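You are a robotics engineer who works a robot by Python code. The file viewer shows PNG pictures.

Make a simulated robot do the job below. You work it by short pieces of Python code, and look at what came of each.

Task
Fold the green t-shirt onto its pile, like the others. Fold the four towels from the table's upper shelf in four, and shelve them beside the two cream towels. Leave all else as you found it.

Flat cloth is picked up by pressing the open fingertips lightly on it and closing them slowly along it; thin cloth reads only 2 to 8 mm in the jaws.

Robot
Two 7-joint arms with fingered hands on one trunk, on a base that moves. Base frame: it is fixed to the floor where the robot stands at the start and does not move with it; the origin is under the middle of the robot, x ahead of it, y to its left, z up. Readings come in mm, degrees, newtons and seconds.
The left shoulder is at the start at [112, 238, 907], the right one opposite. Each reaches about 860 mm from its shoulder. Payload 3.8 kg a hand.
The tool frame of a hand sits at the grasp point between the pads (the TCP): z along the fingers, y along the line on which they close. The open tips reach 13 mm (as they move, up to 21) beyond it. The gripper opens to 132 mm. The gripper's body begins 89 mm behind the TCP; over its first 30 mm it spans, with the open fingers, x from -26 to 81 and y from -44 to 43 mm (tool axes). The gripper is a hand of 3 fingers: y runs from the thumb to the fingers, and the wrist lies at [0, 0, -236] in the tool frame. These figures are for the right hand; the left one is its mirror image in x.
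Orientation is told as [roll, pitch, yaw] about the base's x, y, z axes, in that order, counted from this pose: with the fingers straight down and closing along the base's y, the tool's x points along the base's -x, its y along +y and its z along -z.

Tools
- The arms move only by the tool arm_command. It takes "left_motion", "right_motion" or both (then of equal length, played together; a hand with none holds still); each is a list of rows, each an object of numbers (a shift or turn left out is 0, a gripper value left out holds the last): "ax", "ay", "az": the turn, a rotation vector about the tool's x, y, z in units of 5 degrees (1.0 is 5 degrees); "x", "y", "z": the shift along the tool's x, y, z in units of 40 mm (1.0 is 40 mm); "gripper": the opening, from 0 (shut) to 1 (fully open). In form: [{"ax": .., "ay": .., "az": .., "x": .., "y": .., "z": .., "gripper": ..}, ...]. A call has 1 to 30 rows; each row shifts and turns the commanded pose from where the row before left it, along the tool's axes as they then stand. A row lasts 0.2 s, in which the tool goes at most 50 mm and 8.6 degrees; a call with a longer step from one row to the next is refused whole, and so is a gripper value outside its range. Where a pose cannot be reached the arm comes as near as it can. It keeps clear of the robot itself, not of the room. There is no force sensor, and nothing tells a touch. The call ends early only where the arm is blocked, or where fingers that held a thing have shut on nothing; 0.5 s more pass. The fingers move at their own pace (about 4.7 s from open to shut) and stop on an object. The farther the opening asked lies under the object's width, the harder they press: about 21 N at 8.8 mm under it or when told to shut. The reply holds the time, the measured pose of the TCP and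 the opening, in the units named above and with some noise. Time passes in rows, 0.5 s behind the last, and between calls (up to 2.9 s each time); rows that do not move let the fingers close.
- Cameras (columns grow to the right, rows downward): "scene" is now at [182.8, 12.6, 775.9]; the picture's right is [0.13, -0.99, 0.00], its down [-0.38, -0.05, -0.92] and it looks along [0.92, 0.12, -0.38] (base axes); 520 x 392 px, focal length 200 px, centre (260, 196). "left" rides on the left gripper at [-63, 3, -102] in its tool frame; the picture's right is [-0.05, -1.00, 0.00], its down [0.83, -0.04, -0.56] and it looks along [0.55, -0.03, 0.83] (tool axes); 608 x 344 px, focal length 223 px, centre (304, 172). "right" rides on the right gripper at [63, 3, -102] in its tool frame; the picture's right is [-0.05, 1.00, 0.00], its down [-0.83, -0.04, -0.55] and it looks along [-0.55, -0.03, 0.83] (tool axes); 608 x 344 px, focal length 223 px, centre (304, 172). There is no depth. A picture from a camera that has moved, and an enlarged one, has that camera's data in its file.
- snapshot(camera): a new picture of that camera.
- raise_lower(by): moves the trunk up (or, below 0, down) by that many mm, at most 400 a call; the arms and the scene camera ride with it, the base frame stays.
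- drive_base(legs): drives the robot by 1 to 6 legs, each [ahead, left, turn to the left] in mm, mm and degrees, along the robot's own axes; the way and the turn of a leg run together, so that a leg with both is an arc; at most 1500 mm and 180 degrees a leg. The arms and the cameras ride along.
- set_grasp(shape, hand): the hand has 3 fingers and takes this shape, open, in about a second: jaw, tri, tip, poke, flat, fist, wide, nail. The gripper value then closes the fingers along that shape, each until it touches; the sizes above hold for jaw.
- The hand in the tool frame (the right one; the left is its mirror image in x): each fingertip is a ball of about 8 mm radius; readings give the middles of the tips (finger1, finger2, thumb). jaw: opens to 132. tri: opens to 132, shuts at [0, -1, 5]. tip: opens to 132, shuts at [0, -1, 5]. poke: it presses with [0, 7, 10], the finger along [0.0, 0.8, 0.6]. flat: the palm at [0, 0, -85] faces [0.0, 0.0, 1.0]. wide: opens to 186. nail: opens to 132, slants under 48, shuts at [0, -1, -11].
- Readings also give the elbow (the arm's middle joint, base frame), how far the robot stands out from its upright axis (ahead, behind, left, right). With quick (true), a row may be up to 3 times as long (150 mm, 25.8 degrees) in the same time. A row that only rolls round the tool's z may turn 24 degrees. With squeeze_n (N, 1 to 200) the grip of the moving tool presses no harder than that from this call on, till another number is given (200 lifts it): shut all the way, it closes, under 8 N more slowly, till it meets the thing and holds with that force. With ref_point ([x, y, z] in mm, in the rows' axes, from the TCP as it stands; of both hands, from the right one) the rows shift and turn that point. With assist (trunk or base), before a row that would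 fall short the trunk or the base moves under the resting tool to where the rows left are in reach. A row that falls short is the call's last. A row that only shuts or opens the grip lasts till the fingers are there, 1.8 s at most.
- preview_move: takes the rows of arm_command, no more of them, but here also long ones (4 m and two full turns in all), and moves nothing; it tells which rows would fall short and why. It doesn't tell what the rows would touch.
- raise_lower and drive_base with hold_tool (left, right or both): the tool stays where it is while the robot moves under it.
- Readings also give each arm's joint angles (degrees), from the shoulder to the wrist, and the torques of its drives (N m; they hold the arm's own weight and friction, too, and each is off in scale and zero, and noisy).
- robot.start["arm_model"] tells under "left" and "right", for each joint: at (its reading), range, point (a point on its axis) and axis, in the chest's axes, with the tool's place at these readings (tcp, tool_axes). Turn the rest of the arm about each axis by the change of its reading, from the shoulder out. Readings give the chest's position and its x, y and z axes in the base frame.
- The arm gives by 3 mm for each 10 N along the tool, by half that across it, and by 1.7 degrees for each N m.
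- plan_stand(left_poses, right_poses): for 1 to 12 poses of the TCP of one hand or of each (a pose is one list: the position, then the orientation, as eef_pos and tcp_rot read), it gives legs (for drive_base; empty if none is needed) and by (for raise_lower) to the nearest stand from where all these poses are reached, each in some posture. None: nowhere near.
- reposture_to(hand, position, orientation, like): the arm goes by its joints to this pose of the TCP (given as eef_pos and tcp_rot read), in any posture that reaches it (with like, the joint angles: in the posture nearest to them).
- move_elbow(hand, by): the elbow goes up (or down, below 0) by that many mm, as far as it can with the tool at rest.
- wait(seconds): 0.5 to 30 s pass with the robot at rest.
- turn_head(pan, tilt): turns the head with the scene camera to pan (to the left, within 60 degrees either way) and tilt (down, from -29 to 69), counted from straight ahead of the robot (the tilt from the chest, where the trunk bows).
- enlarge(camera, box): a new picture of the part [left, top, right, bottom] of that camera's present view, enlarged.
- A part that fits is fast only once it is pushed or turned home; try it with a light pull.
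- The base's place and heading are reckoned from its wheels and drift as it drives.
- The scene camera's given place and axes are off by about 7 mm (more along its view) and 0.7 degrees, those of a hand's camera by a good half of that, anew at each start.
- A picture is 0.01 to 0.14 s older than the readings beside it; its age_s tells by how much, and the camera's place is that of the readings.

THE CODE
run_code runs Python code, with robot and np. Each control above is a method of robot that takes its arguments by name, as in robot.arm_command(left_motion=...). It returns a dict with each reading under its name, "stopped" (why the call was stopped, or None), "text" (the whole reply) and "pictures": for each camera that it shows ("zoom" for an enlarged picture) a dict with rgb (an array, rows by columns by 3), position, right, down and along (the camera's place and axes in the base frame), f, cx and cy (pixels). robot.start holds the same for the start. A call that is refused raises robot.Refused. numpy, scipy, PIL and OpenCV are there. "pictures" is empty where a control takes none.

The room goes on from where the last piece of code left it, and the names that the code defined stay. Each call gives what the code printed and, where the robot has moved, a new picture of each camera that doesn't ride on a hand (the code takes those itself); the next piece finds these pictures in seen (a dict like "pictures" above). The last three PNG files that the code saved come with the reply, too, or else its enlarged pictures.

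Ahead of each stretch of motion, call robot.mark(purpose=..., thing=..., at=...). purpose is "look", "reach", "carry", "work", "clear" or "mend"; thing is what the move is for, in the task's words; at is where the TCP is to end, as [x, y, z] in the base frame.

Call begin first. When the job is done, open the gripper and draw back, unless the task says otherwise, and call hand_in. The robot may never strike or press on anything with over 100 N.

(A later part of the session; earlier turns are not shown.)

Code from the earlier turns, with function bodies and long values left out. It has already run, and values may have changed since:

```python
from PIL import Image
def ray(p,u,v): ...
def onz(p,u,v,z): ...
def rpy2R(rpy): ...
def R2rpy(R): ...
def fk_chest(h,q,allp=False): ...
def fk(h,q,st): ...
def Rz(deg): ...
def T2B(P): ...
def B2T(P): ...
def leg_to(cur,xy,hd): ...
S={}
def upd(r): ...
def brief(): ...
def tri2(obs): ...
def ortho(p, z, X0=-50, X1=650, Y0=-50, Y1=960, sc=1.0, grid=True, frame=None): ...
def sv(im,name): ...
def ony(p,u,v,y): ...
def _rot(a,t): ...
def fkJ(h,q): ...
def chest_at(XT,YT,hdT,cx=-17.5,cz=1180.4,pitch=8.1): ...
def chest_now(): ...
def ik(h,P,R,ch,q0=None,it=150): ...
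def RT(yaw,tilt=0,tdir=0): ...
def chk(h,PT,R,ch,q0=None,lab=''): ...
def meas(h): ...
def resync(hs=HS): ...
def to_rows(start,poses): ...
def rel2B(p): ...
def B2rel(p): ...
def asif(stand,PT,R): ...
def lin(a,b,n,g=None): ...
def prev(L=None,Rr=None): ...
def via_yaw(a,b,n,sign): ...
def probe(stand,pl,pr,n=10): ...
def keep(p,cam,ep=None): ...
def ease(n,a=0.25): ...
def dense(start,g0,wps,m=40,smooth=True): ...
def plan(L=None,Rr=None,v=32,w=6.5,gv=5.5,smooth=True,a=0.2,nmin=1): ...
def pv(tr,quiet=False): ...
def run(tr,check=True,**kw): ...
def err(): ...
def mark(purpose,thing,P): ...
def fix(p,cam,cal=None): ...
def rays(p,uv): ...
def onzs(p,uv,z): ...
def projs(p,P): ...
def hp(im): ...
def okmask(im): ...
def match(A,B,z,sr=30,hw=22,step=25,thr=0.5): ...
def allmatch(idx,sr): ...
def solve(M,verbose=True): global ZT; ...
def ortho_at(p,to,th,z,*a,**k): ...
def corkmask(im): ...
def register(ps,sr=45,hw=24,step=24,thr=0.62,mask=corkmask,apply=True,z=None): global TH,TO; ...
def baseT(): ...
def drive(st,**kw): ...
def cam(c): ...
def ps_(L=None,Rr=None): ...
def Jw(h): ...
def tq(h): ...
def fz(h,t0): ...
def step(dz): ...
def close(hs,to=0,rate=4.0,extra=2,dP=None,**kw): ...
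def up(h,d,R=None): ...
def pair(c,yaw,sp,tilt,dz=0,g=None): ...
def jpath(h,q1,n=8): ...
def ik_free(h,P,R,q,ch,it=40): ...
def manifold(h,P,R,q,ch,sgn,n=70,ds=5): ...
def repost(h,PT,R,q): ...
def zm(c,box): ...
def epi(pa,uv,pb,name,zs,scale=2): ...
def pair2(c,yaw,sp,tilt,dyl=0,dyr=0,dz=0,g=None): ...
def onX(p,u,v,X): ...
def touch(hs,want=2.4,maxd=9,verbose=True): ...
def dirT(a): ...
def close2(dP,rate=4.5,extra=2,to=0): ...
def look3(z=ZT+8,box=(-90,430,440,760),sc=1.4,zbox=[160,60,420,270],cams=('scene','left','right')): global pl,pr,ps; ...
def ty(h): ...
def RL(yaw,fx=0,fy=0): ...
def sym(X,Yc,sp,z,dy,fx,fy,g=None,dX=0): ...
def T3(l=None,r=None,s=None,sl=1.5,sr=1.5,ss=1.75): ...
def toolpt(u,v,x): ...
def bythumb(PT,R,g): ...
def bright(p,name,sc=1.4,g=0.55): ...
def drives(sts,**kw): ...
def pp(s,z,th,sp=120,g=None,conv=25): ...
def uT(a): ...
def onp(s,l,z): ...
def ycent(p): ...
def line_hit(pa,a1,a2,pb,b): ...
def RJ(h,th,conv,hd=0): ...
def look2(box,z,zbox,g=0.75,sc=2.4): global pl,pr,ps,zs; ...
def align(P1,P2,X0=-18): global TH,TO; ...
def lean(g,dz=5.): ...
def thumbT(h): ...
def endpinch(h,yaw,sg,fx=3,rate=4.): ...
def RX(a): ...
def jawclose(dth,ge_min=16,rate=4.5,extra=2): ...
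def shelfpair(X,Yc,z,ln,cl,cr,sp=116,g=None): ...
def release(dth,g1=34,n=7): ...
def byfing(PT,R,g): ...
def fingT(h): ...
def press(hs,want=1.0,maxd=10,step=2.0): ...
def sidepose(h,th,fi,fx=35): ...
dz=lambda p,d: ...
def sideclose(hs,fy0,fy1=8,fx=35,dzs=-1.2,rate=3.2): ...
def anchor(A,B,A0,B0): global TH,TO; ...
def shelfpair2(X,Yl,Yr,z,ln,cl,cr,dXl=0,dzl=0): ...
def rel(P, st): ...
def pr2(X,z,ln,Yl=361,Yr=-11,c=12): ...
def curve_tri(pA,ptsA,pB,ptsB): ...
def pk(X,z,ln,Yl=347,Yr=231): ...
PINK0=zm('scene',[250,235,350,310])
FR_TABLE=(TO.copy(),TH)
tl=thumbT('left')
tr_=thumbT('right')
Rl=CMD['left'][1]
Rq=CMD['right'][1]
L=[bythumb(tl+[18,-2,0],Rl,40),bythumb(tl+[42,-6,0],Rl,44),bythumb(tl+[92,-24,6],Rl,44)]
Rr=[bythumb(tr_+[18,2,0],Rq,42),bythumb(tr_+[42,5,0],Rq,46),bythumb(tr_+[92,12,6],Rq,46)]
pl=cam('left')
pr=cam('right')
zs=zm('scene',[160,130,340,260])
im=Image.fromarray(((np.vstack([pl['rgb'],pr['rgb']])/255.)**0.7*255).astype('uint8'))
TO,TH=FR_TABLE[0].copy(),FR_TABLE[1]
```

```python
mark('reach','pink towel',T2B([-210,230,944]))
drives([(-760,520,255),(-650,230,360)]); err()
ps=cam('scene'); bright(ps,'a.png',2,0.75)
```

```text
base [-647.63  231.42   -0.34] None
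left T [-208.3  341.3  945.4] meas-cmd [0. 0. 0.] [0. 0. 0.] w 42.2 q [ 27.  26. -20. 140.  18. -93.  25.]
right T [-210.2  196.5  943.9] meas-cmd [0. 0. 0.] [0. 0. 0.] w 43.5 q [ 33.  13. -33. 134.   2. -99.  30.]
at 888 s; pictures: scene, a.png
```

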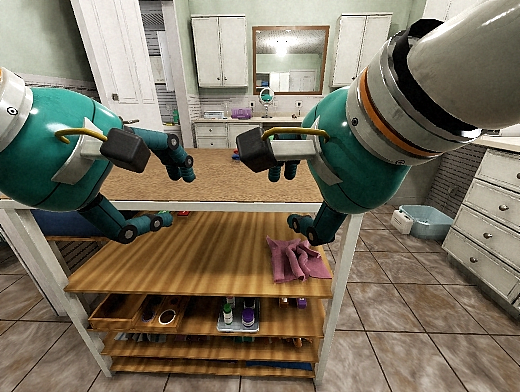

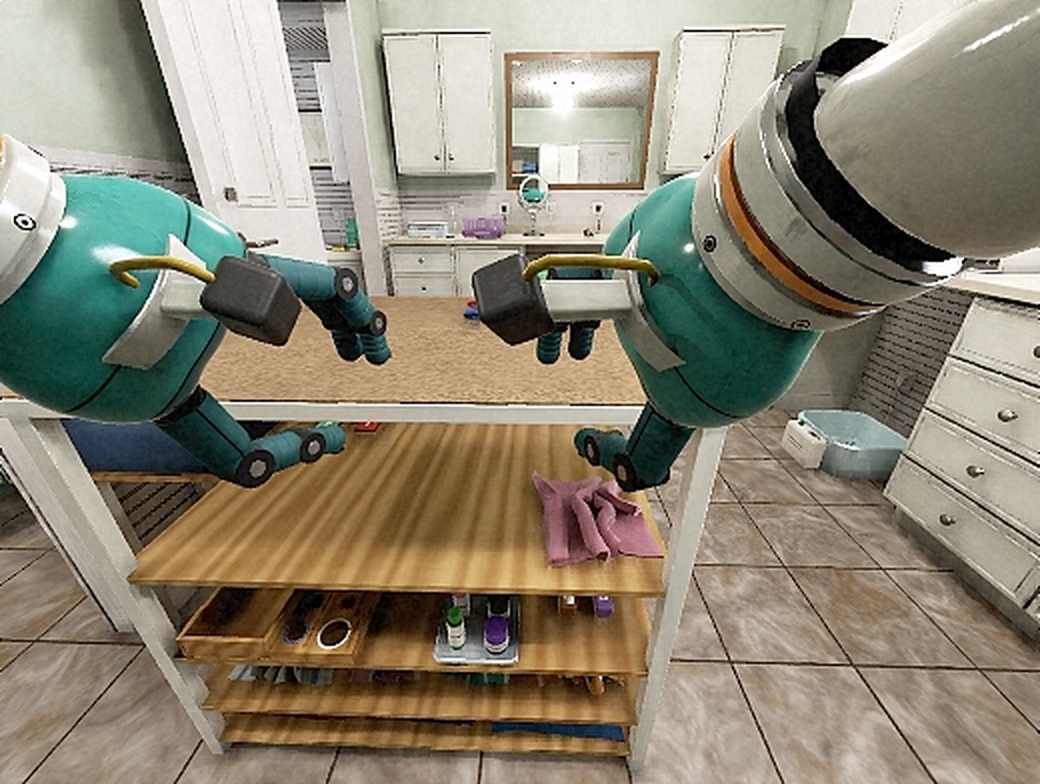

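```python
za=zm('scene',[40,265,100,310]); zb=zm('scene',[300,270,360,315])
sv(np.hstack([((np.asarray(z['rgb'])/255.)**0.7*255).astype('uint8') for z in (za,zb)]),'a.png')
zp=zm('scene',[255,225,345,295]); bright(zp,'b.png',1.9,0.75)
```

```text
at 888 s; pictures: a.png, b.png
```

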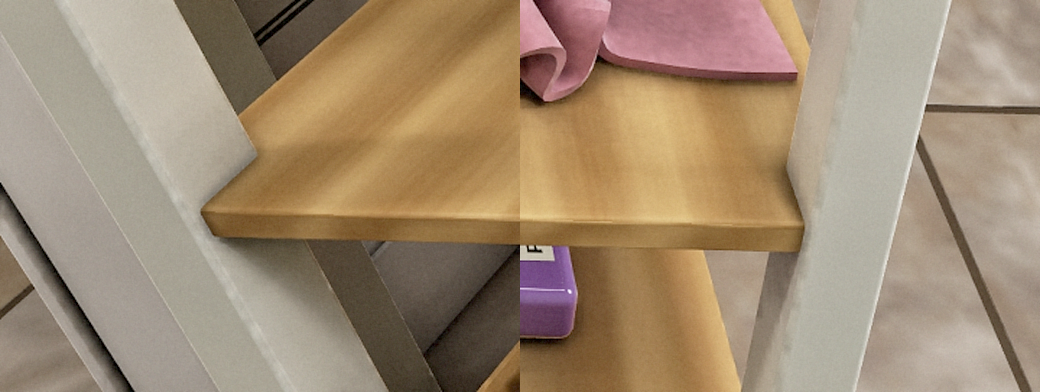

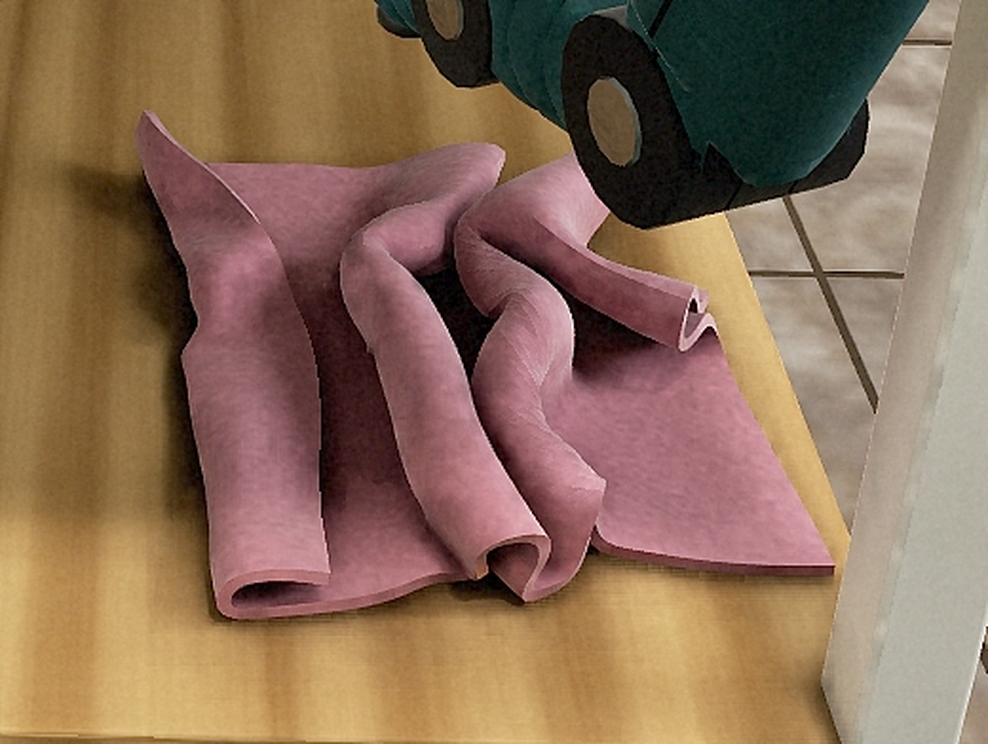

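```python
A=B2T(onz(za,202,211,518)); Bq=B2T(onz(zb,803-520,225,518)); print(A,Bq)
anchor(A,Bq,(-1,867),(-4,22))
print('leg back',np.round(B2T(onz(zb,786-520,168,518))))
for nm,(u,v),z in [('flap corner',(329,578),538),('roll bottom',(228,616),520),('r1 top',(535,535),550),('r2 top',(604,484),554),('r2 right foot',(598,548),520),('R corner',(834,574),518)]:
    print(nm,np.round(B2T(onz(zp,u/1.9,v/1.9,z))))
L=[(T2B([-100,240,890]),RJ('left',43,18),34)]; Rr=[(T2B([-115,92,895]),RT(-180,43,0),38)]
tr=plan(L,Rr,v=25); pv(tr); print(len(tr['left']))
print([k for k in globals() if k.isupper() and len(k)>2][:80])
```

```text
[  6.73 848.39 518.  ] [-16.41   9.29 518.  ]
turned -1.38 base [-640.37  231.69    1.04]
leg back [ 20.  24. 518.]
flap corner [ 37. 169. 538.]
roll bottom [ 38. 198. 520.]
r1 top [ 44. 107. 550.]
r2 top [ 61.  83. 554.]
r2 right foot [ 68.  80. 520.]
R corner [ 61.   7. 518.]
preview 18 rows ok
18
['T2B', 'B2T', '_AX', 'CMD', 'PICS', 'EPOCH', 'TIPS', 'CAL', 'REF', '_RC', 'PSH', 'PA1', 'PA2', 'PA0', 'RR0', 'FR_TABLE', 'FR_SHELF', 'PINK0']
at 888 s; pictures: scene
```

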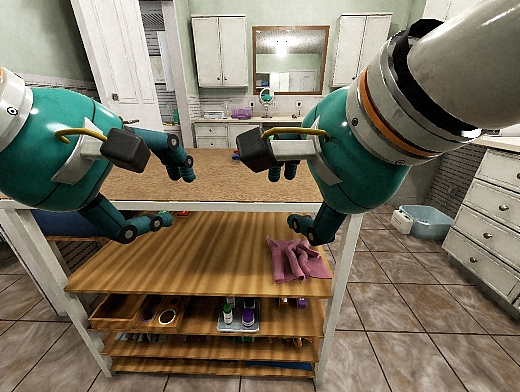

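```python
mark('reach','pink towel',T2B([-100,240,600]))
run(tr); 
r=upd(robot.raise_lower(by=-290)); print(r['stopped']); resync(); err()
look2((-30,200,-20,300),530,[250,150,400,262],sc=2)
```

```text
None
left T [-99.3 240.5 601. ] meas-cmd [0. 0. 0.] [0. 0. 0.] w 33.7 q [ 58.   4. -22. 124.  -6. -98.  17.]
right T [-115.1   92.2  606.5] meas-cmd [0. 0. 0.] [0. 0. 0.] w 37.1 q [ 48.  -9.  -2. 137. -21. -99.  90.]
at 896 s; pictures: scene, a.png, b.png, c.png
```

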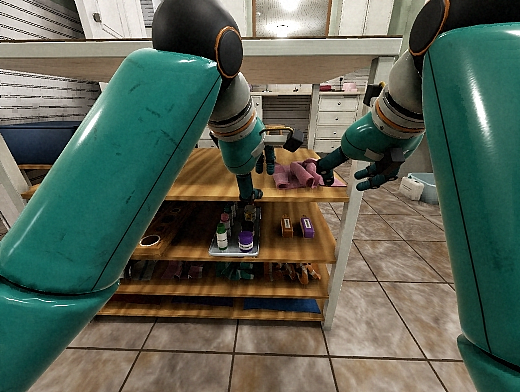

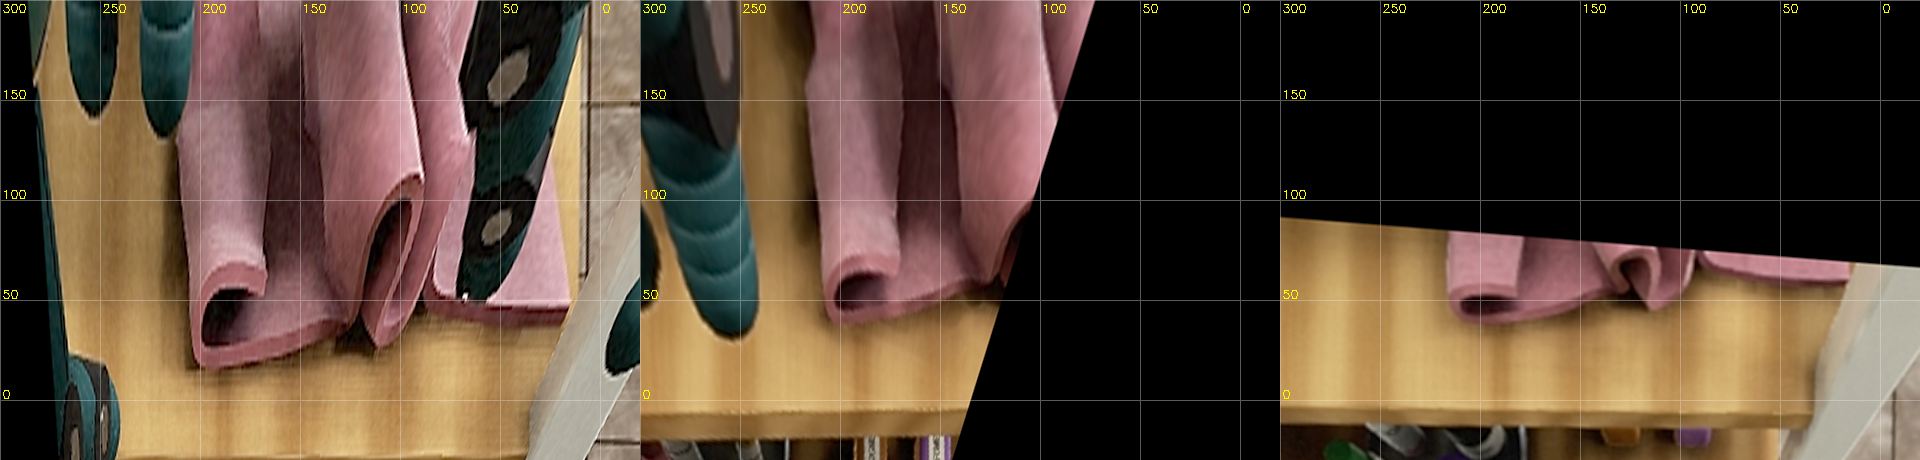

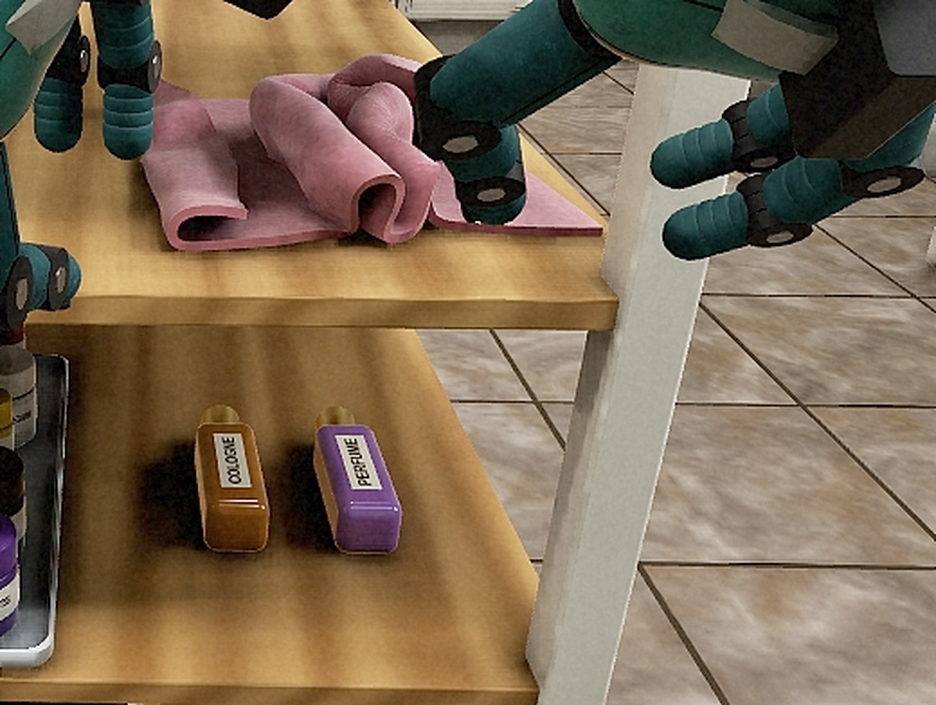

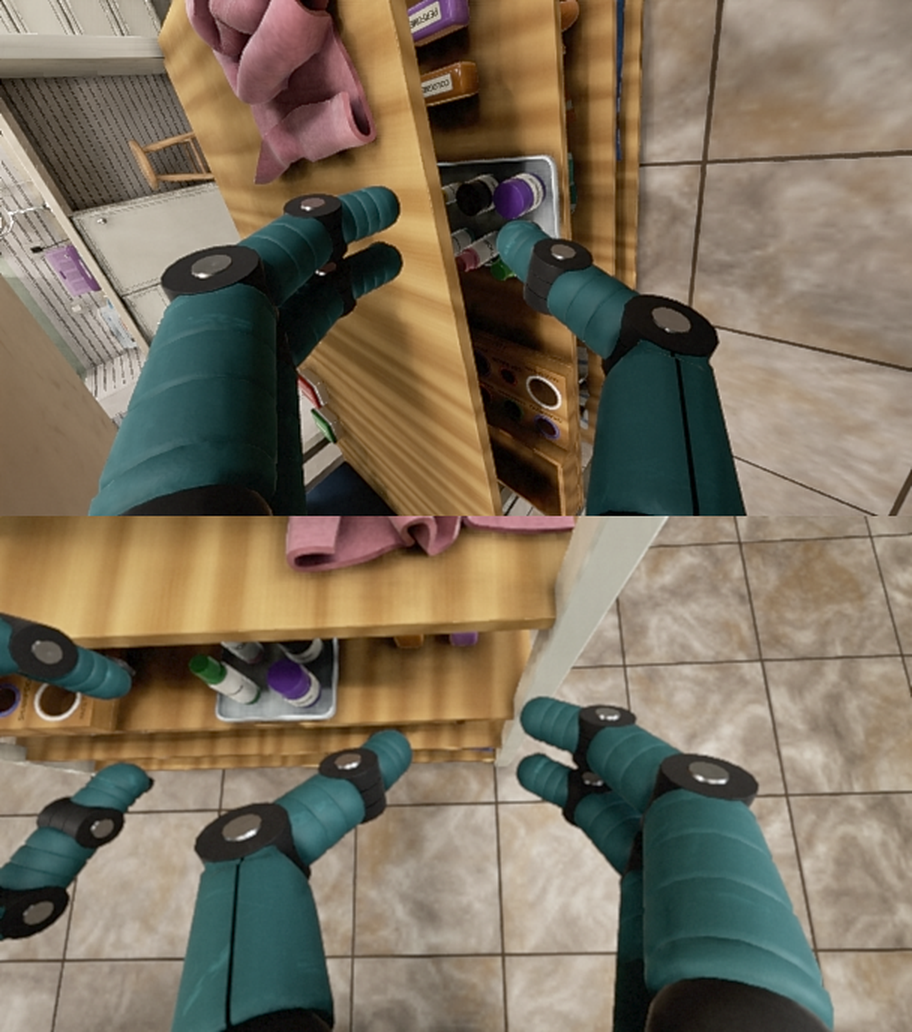

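```python
z1=zm('scene',[268,160,328,200]); z4=zm('left',[180,20,290,120]); z3=zm('right',[180,0,330,50])
bright(z1,'a.png',1.8,0.75); bright(z4,'b.png',1.6,0.75); bright(z3,'c.png',1.6,0.75)
```

```text
at 896 s; pictures: a.png, b.png, c.png
```

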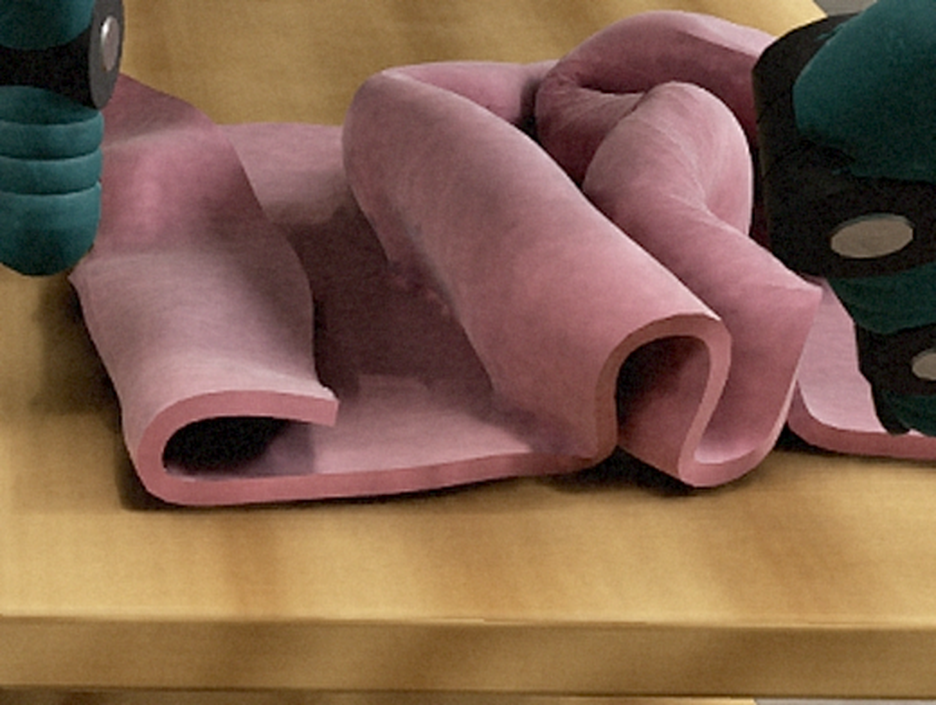

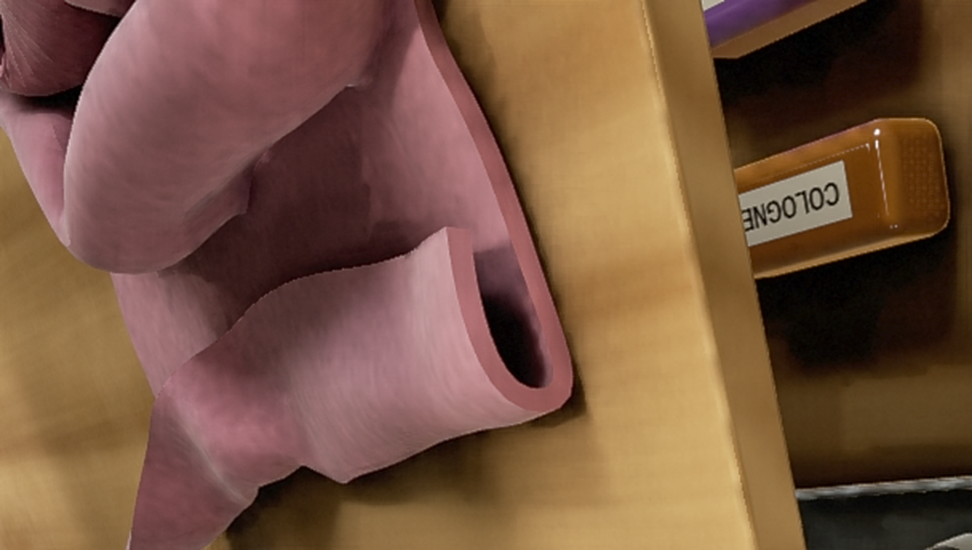

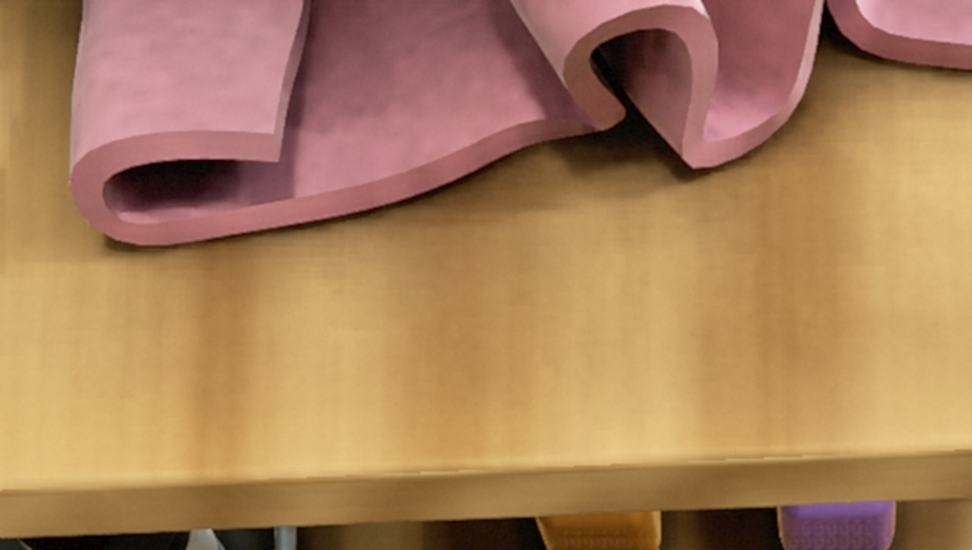

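```python
def t3(a=None,b=None,c=None):
    obs=[]
    if a: obs.append((z1,a[0]/1.8,a[1]/1.8))
    if b: obs.append((z4,b[0]/1.6,b[1]/1.6))
    if c: obs.append((z3,c[0]/1.6,c[1]/1.6))
    P,e=tri2(obs); return np.round(P,1),[np.abs(x).max() for x in e]
print('flap corner low  s+l',t3((334,427),(470,231)),' s+r',t3((334,427),None,(279,162)),' l+r',t3(None,(470,231),(279,162)))
print('flap corner up   s+l',t3((336,402),(447,227)),' s+r',t3((336,402),None,(275,133)))
print('roll bottom      s+l',t3((175,505),(570,392)),' s+r',t3((175,505),None,(140,246)))
print('r1/r2 bottom     s+r',t3((700,488),None,(697,168)))
print('r1 top     s+r',t3((700,316),None,(690,5)))
print('shelf front by left cam',[np.round(B2T(onz(z4,u/1.6,v/1.6,z))) for u,v in[(655,50),(735,480)] for z in (518,522)])
print('shelf front by right cam',[np.round(B2T(onz(z3,u/1.6,v/1.6,z))) for u,v in[(20,490),(950,452)] for z in (518,522)])
print('shelf front by scene',[np.round(B2T(onz(z1,u/1.8,v/1.8,z))) for u,v in[(20,617),(900,628)] for z in (518,522)])
print('leg by right cam',[np.round(B2T(onz(pr,u/1.5,(v-516)/1.5,521))) for u,v in[(555,618),(556,575)]])
```

```text
flap corner low  s+l (array([ 80. , 167.3, 519.1]), [np.float64(7.7), np.float64(8.3)])  s+r (array([ 39.2, 173.6, 538.4]), [np.float64(10.8), np.float64(17.1)])  l+r (array([ 37.5, 175.3, 544.8]), [np.float64(0.3), np.float64(0.5)])
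flap corner up   s+l (array([ 82.1, 166.5, 523.1]), [np.float64(6.1), np.float64(6.6)])  s+r (array([ 41. , 173.1, 542. ]), [np.float64(10.1), np.float64(16.2)])
roll bottom      s+l (array([ 64.8, 199.8, 511.6]), [np.float64(15.5), np.float64(16.3)])  s+r (array([ 36.7, 200.7, 525.6]), [np.float64(13.4), np.float64(20.3)])
r1/r2 bottom     s+r (array([ 46., 110., 525.]), [np.float64(14.5), np.float64(17.9)])
r1 top     s+r (array([ 47.9, 110.3, 553.9]), [np.float64(6.1), np.float64(8.6)])
shelf front by left cam [array([  9., 154., 518.]), array([  5., 155., 522.]), array([ 11., 225., 518.]), array([  6., 225., 522.])]
shelf front by right cam [array([  4., 229., 518.]), array([  2., 226., 522.]), array([  2.,  75., 518.]), array([ -1.,  76., 522.])]
shelf front by scene [array([ -3., 224., 518.]), array([-11., 225., 522.]), array([ -3.,  83., 518.]), array([-11.,  86., 522.])]
leg by right cam [array([ -1.,  31., 521.]), array([ 32.,  28., 521.])]
at 896 s; pictures: none, as the robot has not moved
```

```python
RA=RL(0,40,6)
L=[(T2B([-45,222,592]),RL(-45,42,-3),50),bythumb([30,158,562],RA,62)]
mark('reach','pink towel',L[-1][0])
run(plan(L,None,v=22)); err()
pl=cam('left'); pr=cam('right'); z1=zm('scene',[255,150,335,205]); z3=zm('right',[150,0,350,70])
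bright(z1,'a.png',1.8,0.75); bright(pl,'b.png',1.6,0.75); bright(z3,'c.png',1.6,0.75)
```

```text
left T [ 25.6 196.9 567.5] meas-cmd [-0.4 -0.6 -1.4] [ 0.3 -0.1 -0.3] w 60.9 q [ 78. -11. -12.  80. -29. -87. 118.]
right T [-115.    92.2  605.2] meas-cmd [ 0.1  0.  -1.3] [0.  0.1 0. ] w 37.1 q [ 47.  -9.  -2. 137. -21. -99.  90.]
at 900 s; pictures: scene, a.png, b.png, c.png
```

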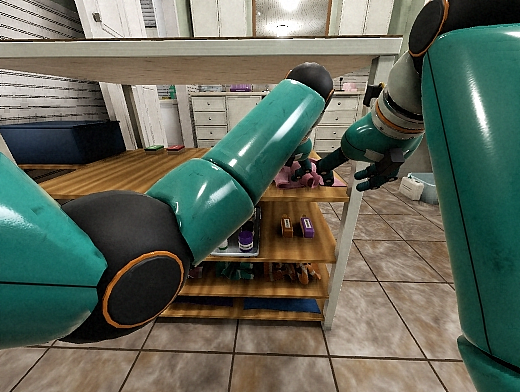

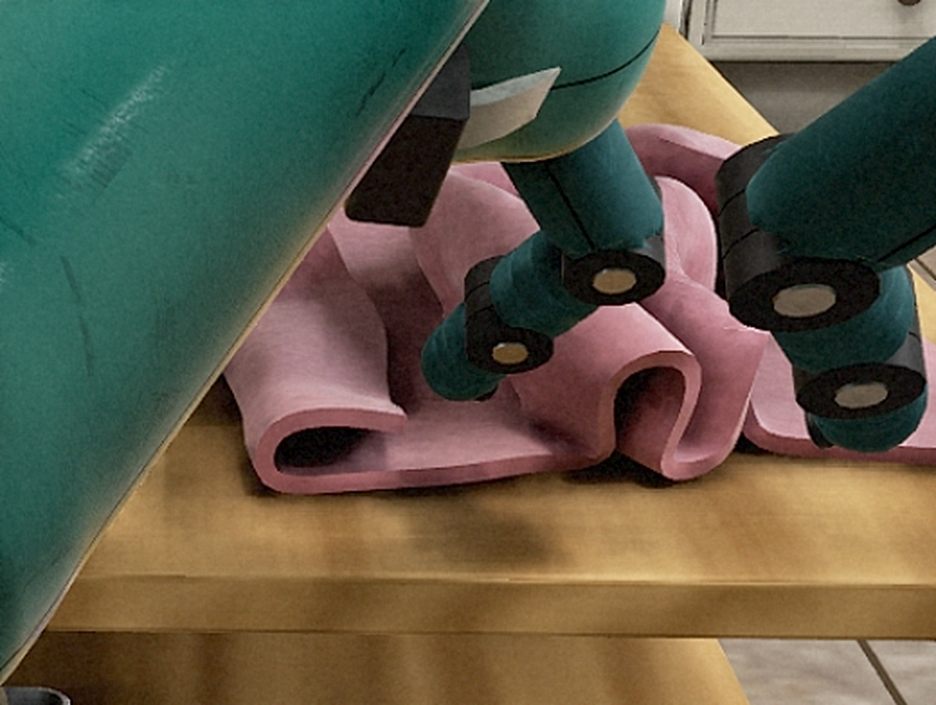

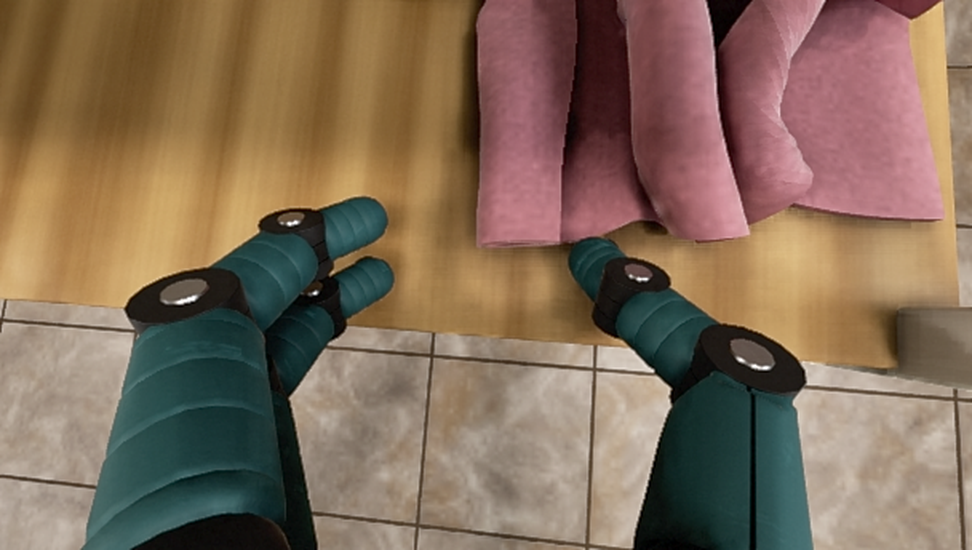

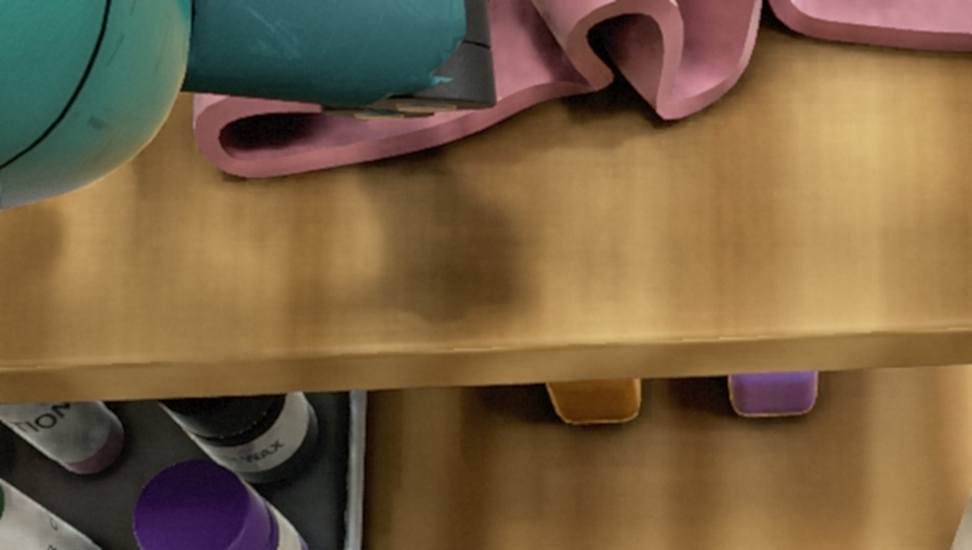

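```python
def t2(a,b): 
    P,e=tri2([(z1,a[0]/1.8,a[1]/1.8),(pl,b[0]/1.6,b[1]/1.6)]); return np.round(P,1),[np.round(np.abs(x).max(),1) for x in e]
tt=B2T(meas('left')[0]+meas('left')[1]@np.array(S['left_fingertips'][2])); print('thumb told',tt)
print('thumb',t2((453,370),(594,262)))
print('flap corner top',t2((404,416),(561,241)))
print('roll bottom',t2((285,493),(492,247)))
print('lower edge top',t2((450,463),(600,236)))
print('r1 left foot',t2((575,462),(650,222)))
print('r1 top right',t2((690,355),(748,235)))
print('r2 top',t2((765,333),(812,180)))
print('R corner',np.round(B2T(onz(pl,943/1.6,219/1.6,528))),'leg',np.round(B2T(onz(pl,898/1.6,310/1.6,524))),np.round(B2T(onz(pl,897/1.6,366/1.6,524))))
```

```text
thumb told [ 29.04 157.89 561.11]
thumb (array([ 27. , 161.1, 555.4]), [np.float64(2.2), np.float64(1.6)])
flap corner top (array([ 36.7, 170.4, 540.7]), [np.float64(0.7), np.float64(0.5)])
roll bottom (array([ 35.6, 197.5, 522.1]), [np.float64(1.9), np.float64(1.1)])
lower edge top (array([ 42.6, 155.3, 527.7]), [np.float64(8.0), np.float64(5.0)])
r1 left foot (array([ 51. , 128.9, 524. ]), [np.float64(1.9), np.float64(1.2)])
r1 top right (array([ 40.2, 107.7, 554.5]), [np.float64(0.8), np.float64(0.8)])
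r2 top (array([ 61.8,  85.1, 552.6]), [np.float64(0.4), np.float64(0.4)])
R corner [ 58.  15. 528.] leg [ 20.  29. 524.] [ -3.  30. 524.]
at 900 s; pictures: none, as the robot has not moved
```

```python
run(plan([bythumb([46,154,542],RA,56)],None,v=9))
mark('work','pink towel',T2B([52,210,552]))
run(plan([bythumb([52,178,542],RA,36)],None,v=6,gv=4.6)); err()
pl=cam('left'); z1=zm('scene',[255,150,335,205]); bright(z1,'a.png',1.8,0.75); bright(pl,'b.png',1.6,0.75)
```

```text
left T [ 47.8 204.2 546.2] meas-cmd [-0.7 -0.3 -1.4] [ 0.3 -0.1 -0.5] w 34.3 q [ 80. -10. -10.  74. -28. -81. 119.]
right T [-115.    92.2  605.3] meas-cmd [ 0.1  0.  -1.2] [0.  0.1 0. ] w 37.1 q [ 47.  -9.  -2. 137. -21. -99.  90.]
at 903 s; pictures: scene, a.png, b.png
```

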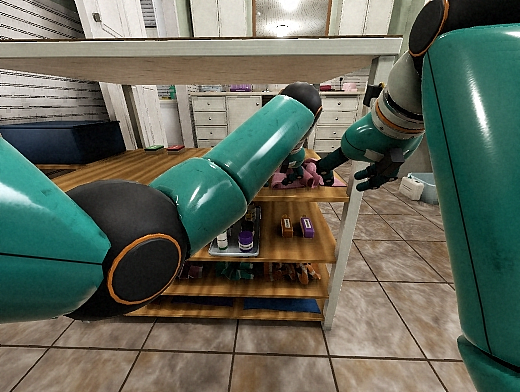

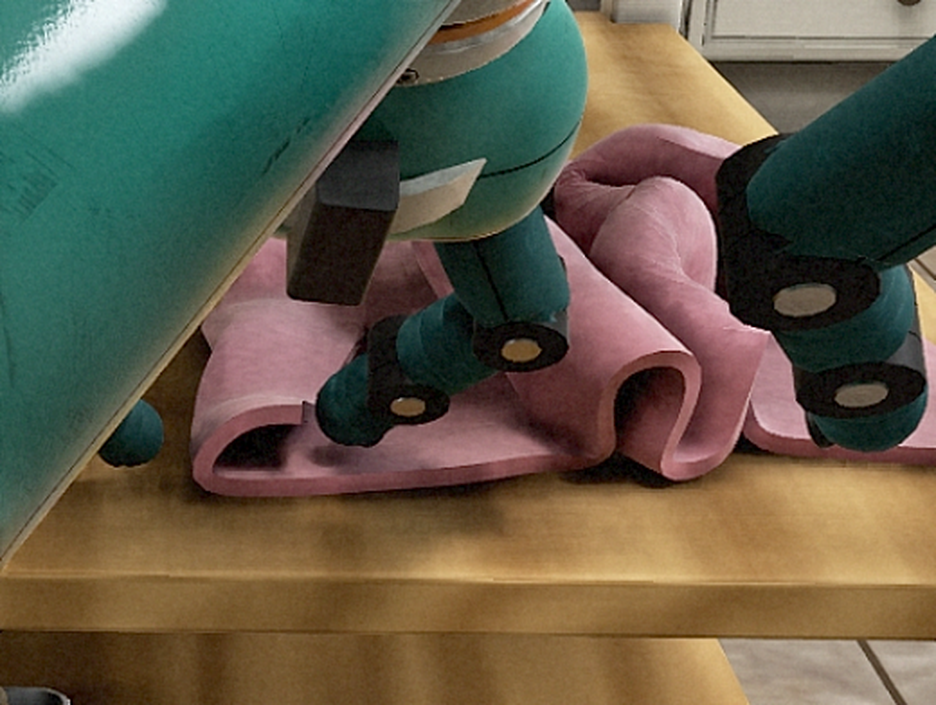

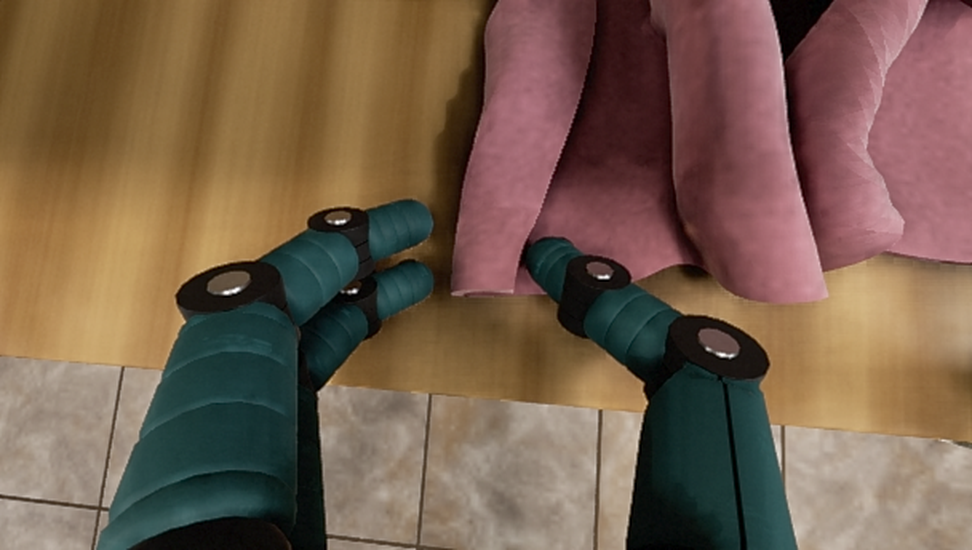

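```python
seq=[bythumb([52+4*f,178+20*f,542+2*f],RA,36-24*f) for f in np.linspace(0,1,6)[1:]]+[bythumb([56,198+1.5*(i+1),544],RA,12)[:2]+(12-4*(i+1),) for i in range(3)]
seq+= [seq[-1]]*2
run({'left':seq},check=False); err(); print(S['left_fingertips'])
pl=cam('left'); z1=zm('scene',[255,150,335,205]); bright(z1,'a.png',1.8,0.75); bright(pl,'b.png',1.6,0.75)
```

```text
left T [ 52.1 216.5 546.8] meas-cmd [-0.9 -0.6 -1.7] [ 0.3 -0.1 -0.5] w 5.1 q [ 79.  -8.  -9.  76. -27. -81. 118.]
right T [-115.    92.2  605.3] meas-cmd [ 0.1  0.  -1.2] [0.  0.1 0. ] w 37.1 q [ 47.  -9.  -2. 137. -21. -99.  90.]
[[-12.8, 9.1, 3.6], [12.6, 8.1, 3.2], [-0.5, -7.5, 3.0]]
at 905 s; pictures: scene, a.png, b.png
```

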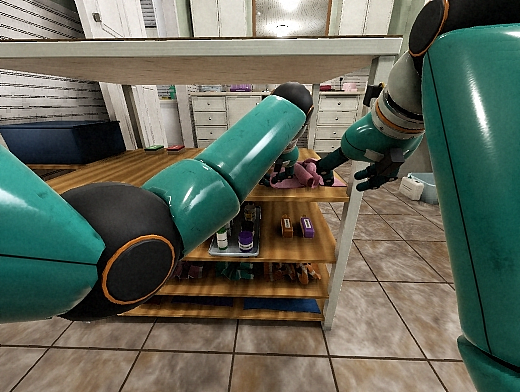

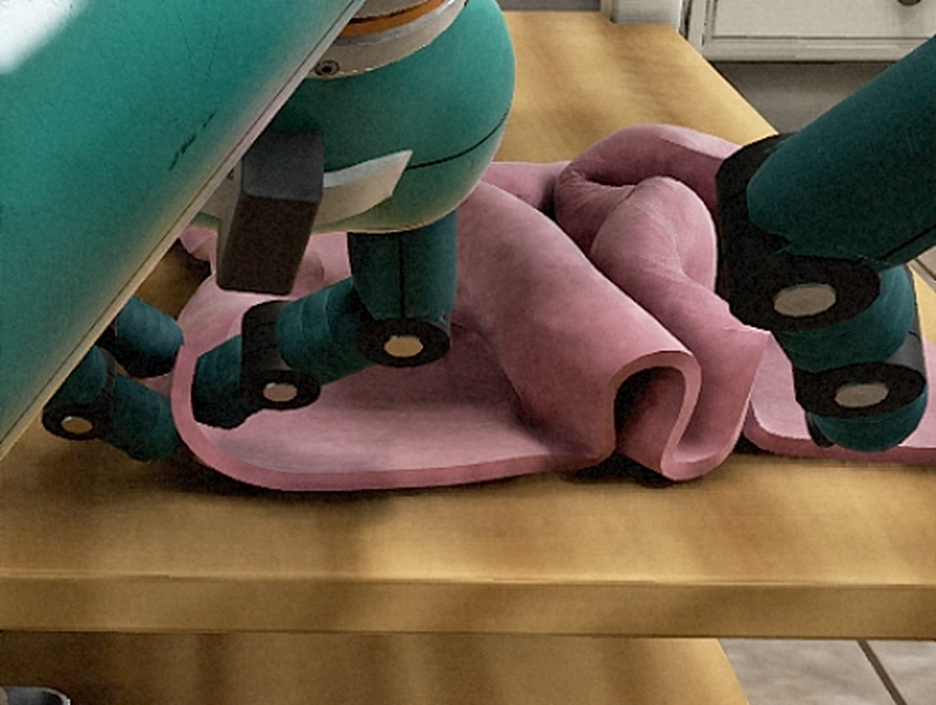

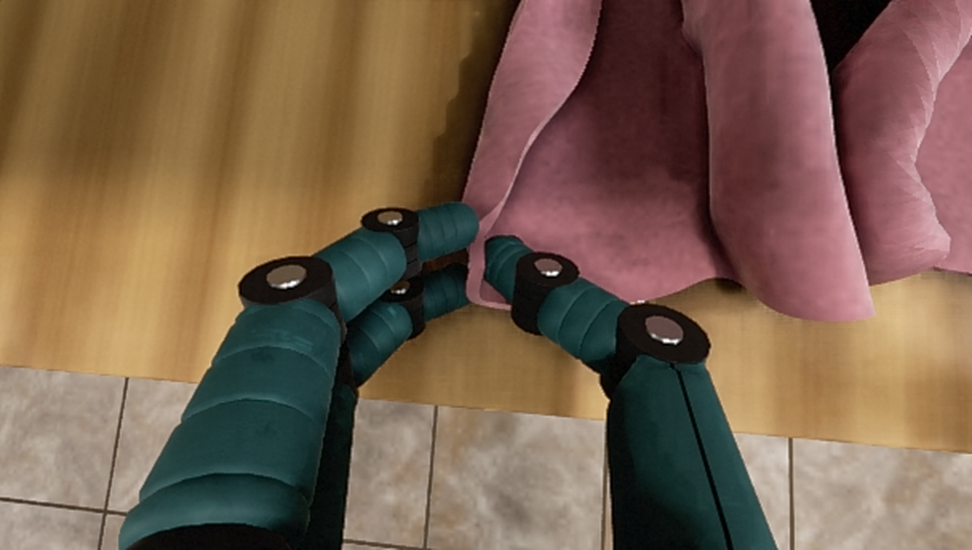

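```python
RB=RL(0,41,-6)
L=[(T2B([48,250,553]),RL(0,40,0),None),(T2B([36,300,555]),RB,None)]
mark('work','pink towel',L[-1][0])
run(plan(L,None,v=14)); err()
pl=cam('left'); pr=cam('right'); z1=zm('scene',[235,135,365,225]); bright(z1,'a.png',1.8,0.75); bright(pl,'b.png',1.6,0.75); bright(pr,'c.png',1.6,0.75)
```

```text
left T [ 35.4 299.3 553.5] meas-cmd [-0.6 -0.7 -1.5] [ 0.   0.1 -0.1] w 5.1 q [ 68.  -2.  -0.  97. -10. -82. 105.]
right T [-115.    92.1  605.3] meas-cmd [ 0.  -0.1 -1.2] [0.  0.1 0. ] w 37.1 q [ 47.  -9.  -2. 137. -21. -99.  90.]
at 907 s; pictures: scene, a.png, b.png, c.png
```

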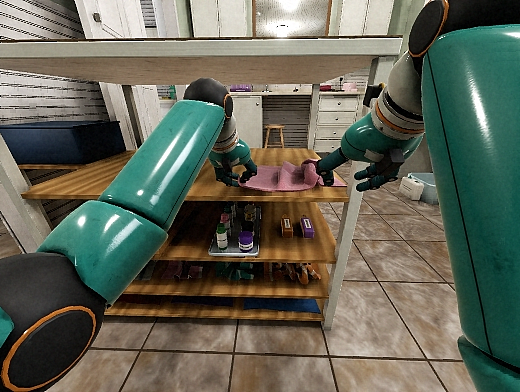

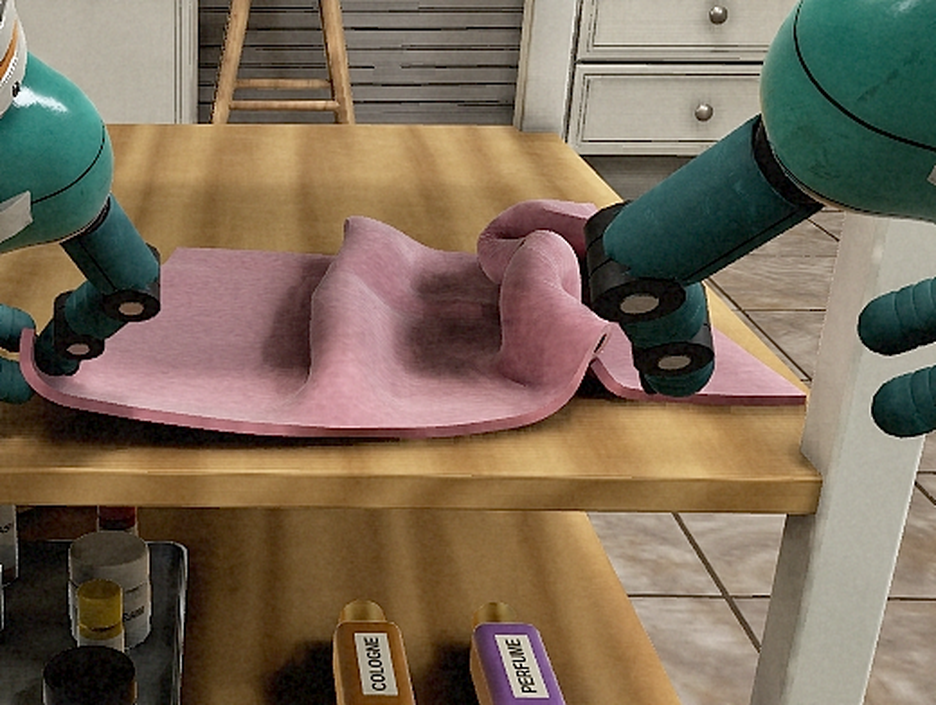

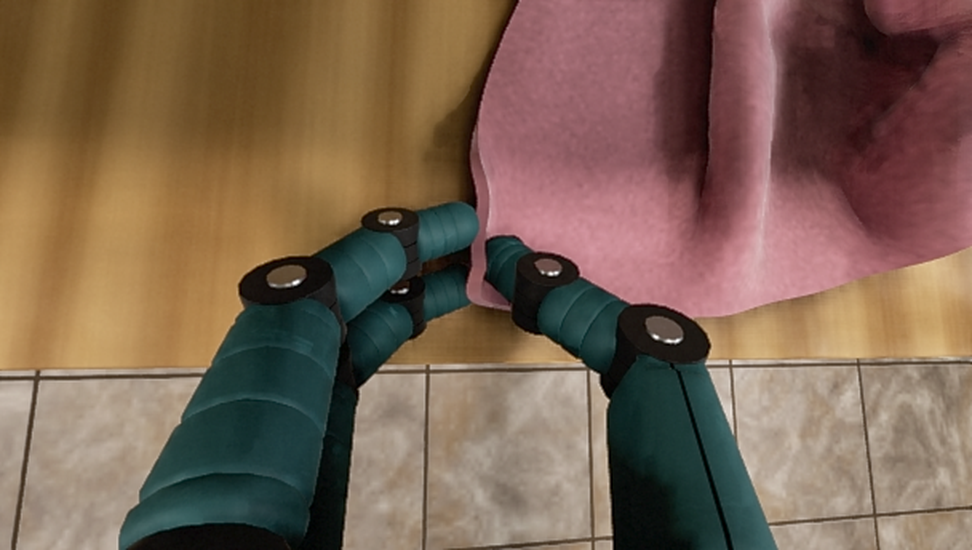

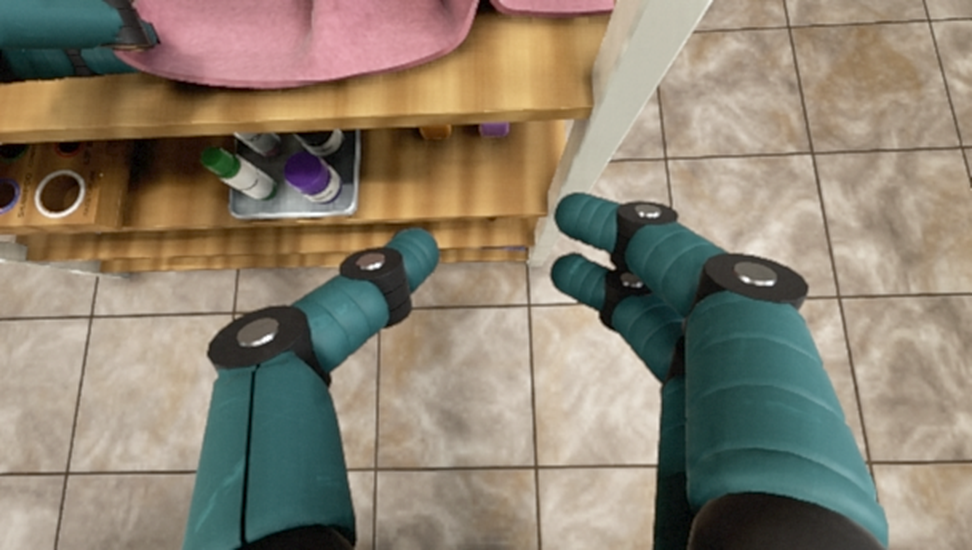

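```python
P,R=meas('right')
def toolpt(u,v,x):
    o,d=ray(pr,u/1.6,v/1.6); o=R.T@(o-P); d=R.T@d; return np.round(o+d*(x-o[0])/d[0])
print('f joint2',toolpt(752,272,22),'f joint1',toolpt(647,210,20),'t joint2',toolpt(258,333,11),'t joint1',toolpt(372,262,9))
for nm,Rq in (('lean -10',RL(-180,43,-10)),('dir -18',RT(-198,43,-18)),('dir -12',RT(-186,43,-14))):
    for tcp in ([80,92,548],[40,105,580],[-10,118,590]):
        pts=[np.array(tcp)+Rz(-TH)@Rq@np.array(q) for q in ([12,55,-42],[-12,55,-42],[-12,36,-95],[-12,26,5],[0,-27,4])]
        print(nm,tcp,[np.round(p).astype(int).tolist() for p in pts])
sv(ortho(z1,545,-30,200,-20,320,2.6),'a.png')
```

```text
f joint2 [ 22.  51. -46.] f joint1 [20. 43. -8.] t joint2 [ 11. -59. -47.] t joint1 [  9. -42. -13.]
lean -10 [80, 92, 548] [[57, 45, 595], [39, 44, 579], [5, 71, 614], [73, 65, 540], [84, 118, 541]]
lean -10 [40, 105, 580] [[17, 58, 627], [-1, 57, 611], [-35, 84, 646], [33, 78, 572], [44, 131, 573]]
lean -10 [-10, 118, 590] [[-33, 71, 637], [-51, 70, 621], [-85, 97, 656], [-17, 91, 582], [-6, 144, 583]]
dir -18 [80, 92, 548] [[44, 46, 587], [27, 51, 571], [-1, 80, 609], [67, 69, 536], [91, 117, 545]]
dir -18 [40, 105, 580] [[4, 59, 619], [-13, 64, 603], [-41, 93, 641], [27, 82, 568], [51, 130, 577]]
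dir -18 [-10, 118, 590] [[-46, 72, 629], [-63, 77, 613], [-91, 106, 651], [-23, 95, 578], [1, 143, 587]]
dir -12 [80, 92, 548] [[53, 44, 592], [36, 45, 576], [3, 73, 613], [71, 66, 539], [86, 118, 543]]
dir -12 [40, 105, 580] [[13, 57, 624], [-4, 58, 608], [-37, 86, 645], [31, 79, 571], [46, 131, 575]]
dir -12 [-10, 118, 590] [[-37, 70, 634], [-54, 71, 618], [-87, 99, 655], [-19, 92, 581], [-4, 144, 585]]
at 907 s; pictures: a.png
```

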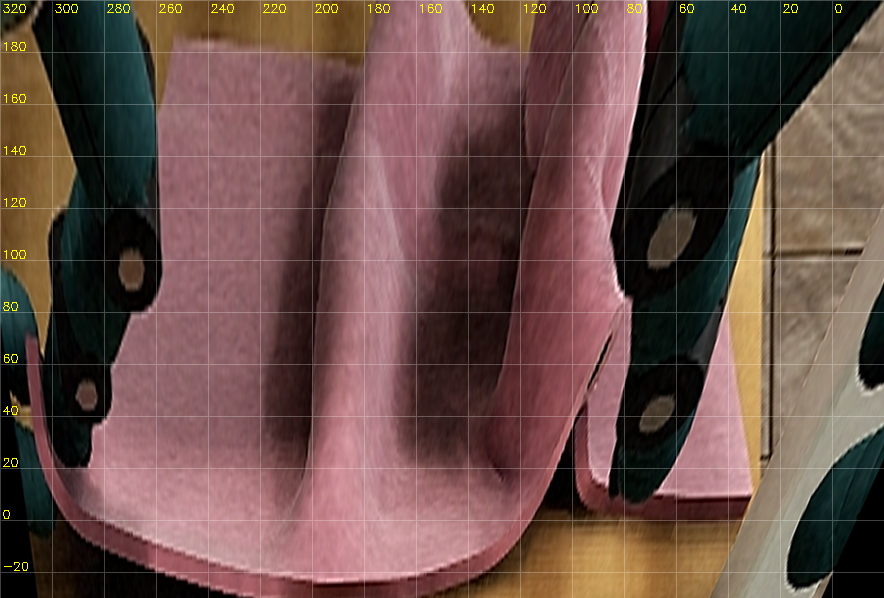

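```python
RD=RL(-180,43,-10)
Rr=[(T2B([-45,120,600]),RL(-180,43,-6),38),(T2B([30,112,592]),RD,38),(T2B([72,97,584]),RD,38)]
mark('reach','pink towel',Rr[-1][0])
run(plan(None,Rr,v=20)); err()
pl=cam('left'); pr=cam('right'); z1=zm('scene',[275,140,355,200]); bright(z1,'a.png',1.8,0.75); bright(pl,'b.png',1.2,0.75); bright(pr,'c.png',1.6,0.75)
```

```text
left T [ 35.4 299.3 553.2] meas-cmd [-0.6 -0.7 -1.8] [ 0.1  0.1 -0.1] w 5.1 q [ 68.  -2.  -0.  97. -10. -82. 105.]
right T [ 72.2  96.3 581.8] meas-cmd [ 0.2 -0.7 -2.2] [-0.2  0.3 -0.2] w 37.1 q [ 73.  -2.   6.  94. -25. -84.  98.]
at 910 s; pictures: scene, a.png, b.png, c.png
```

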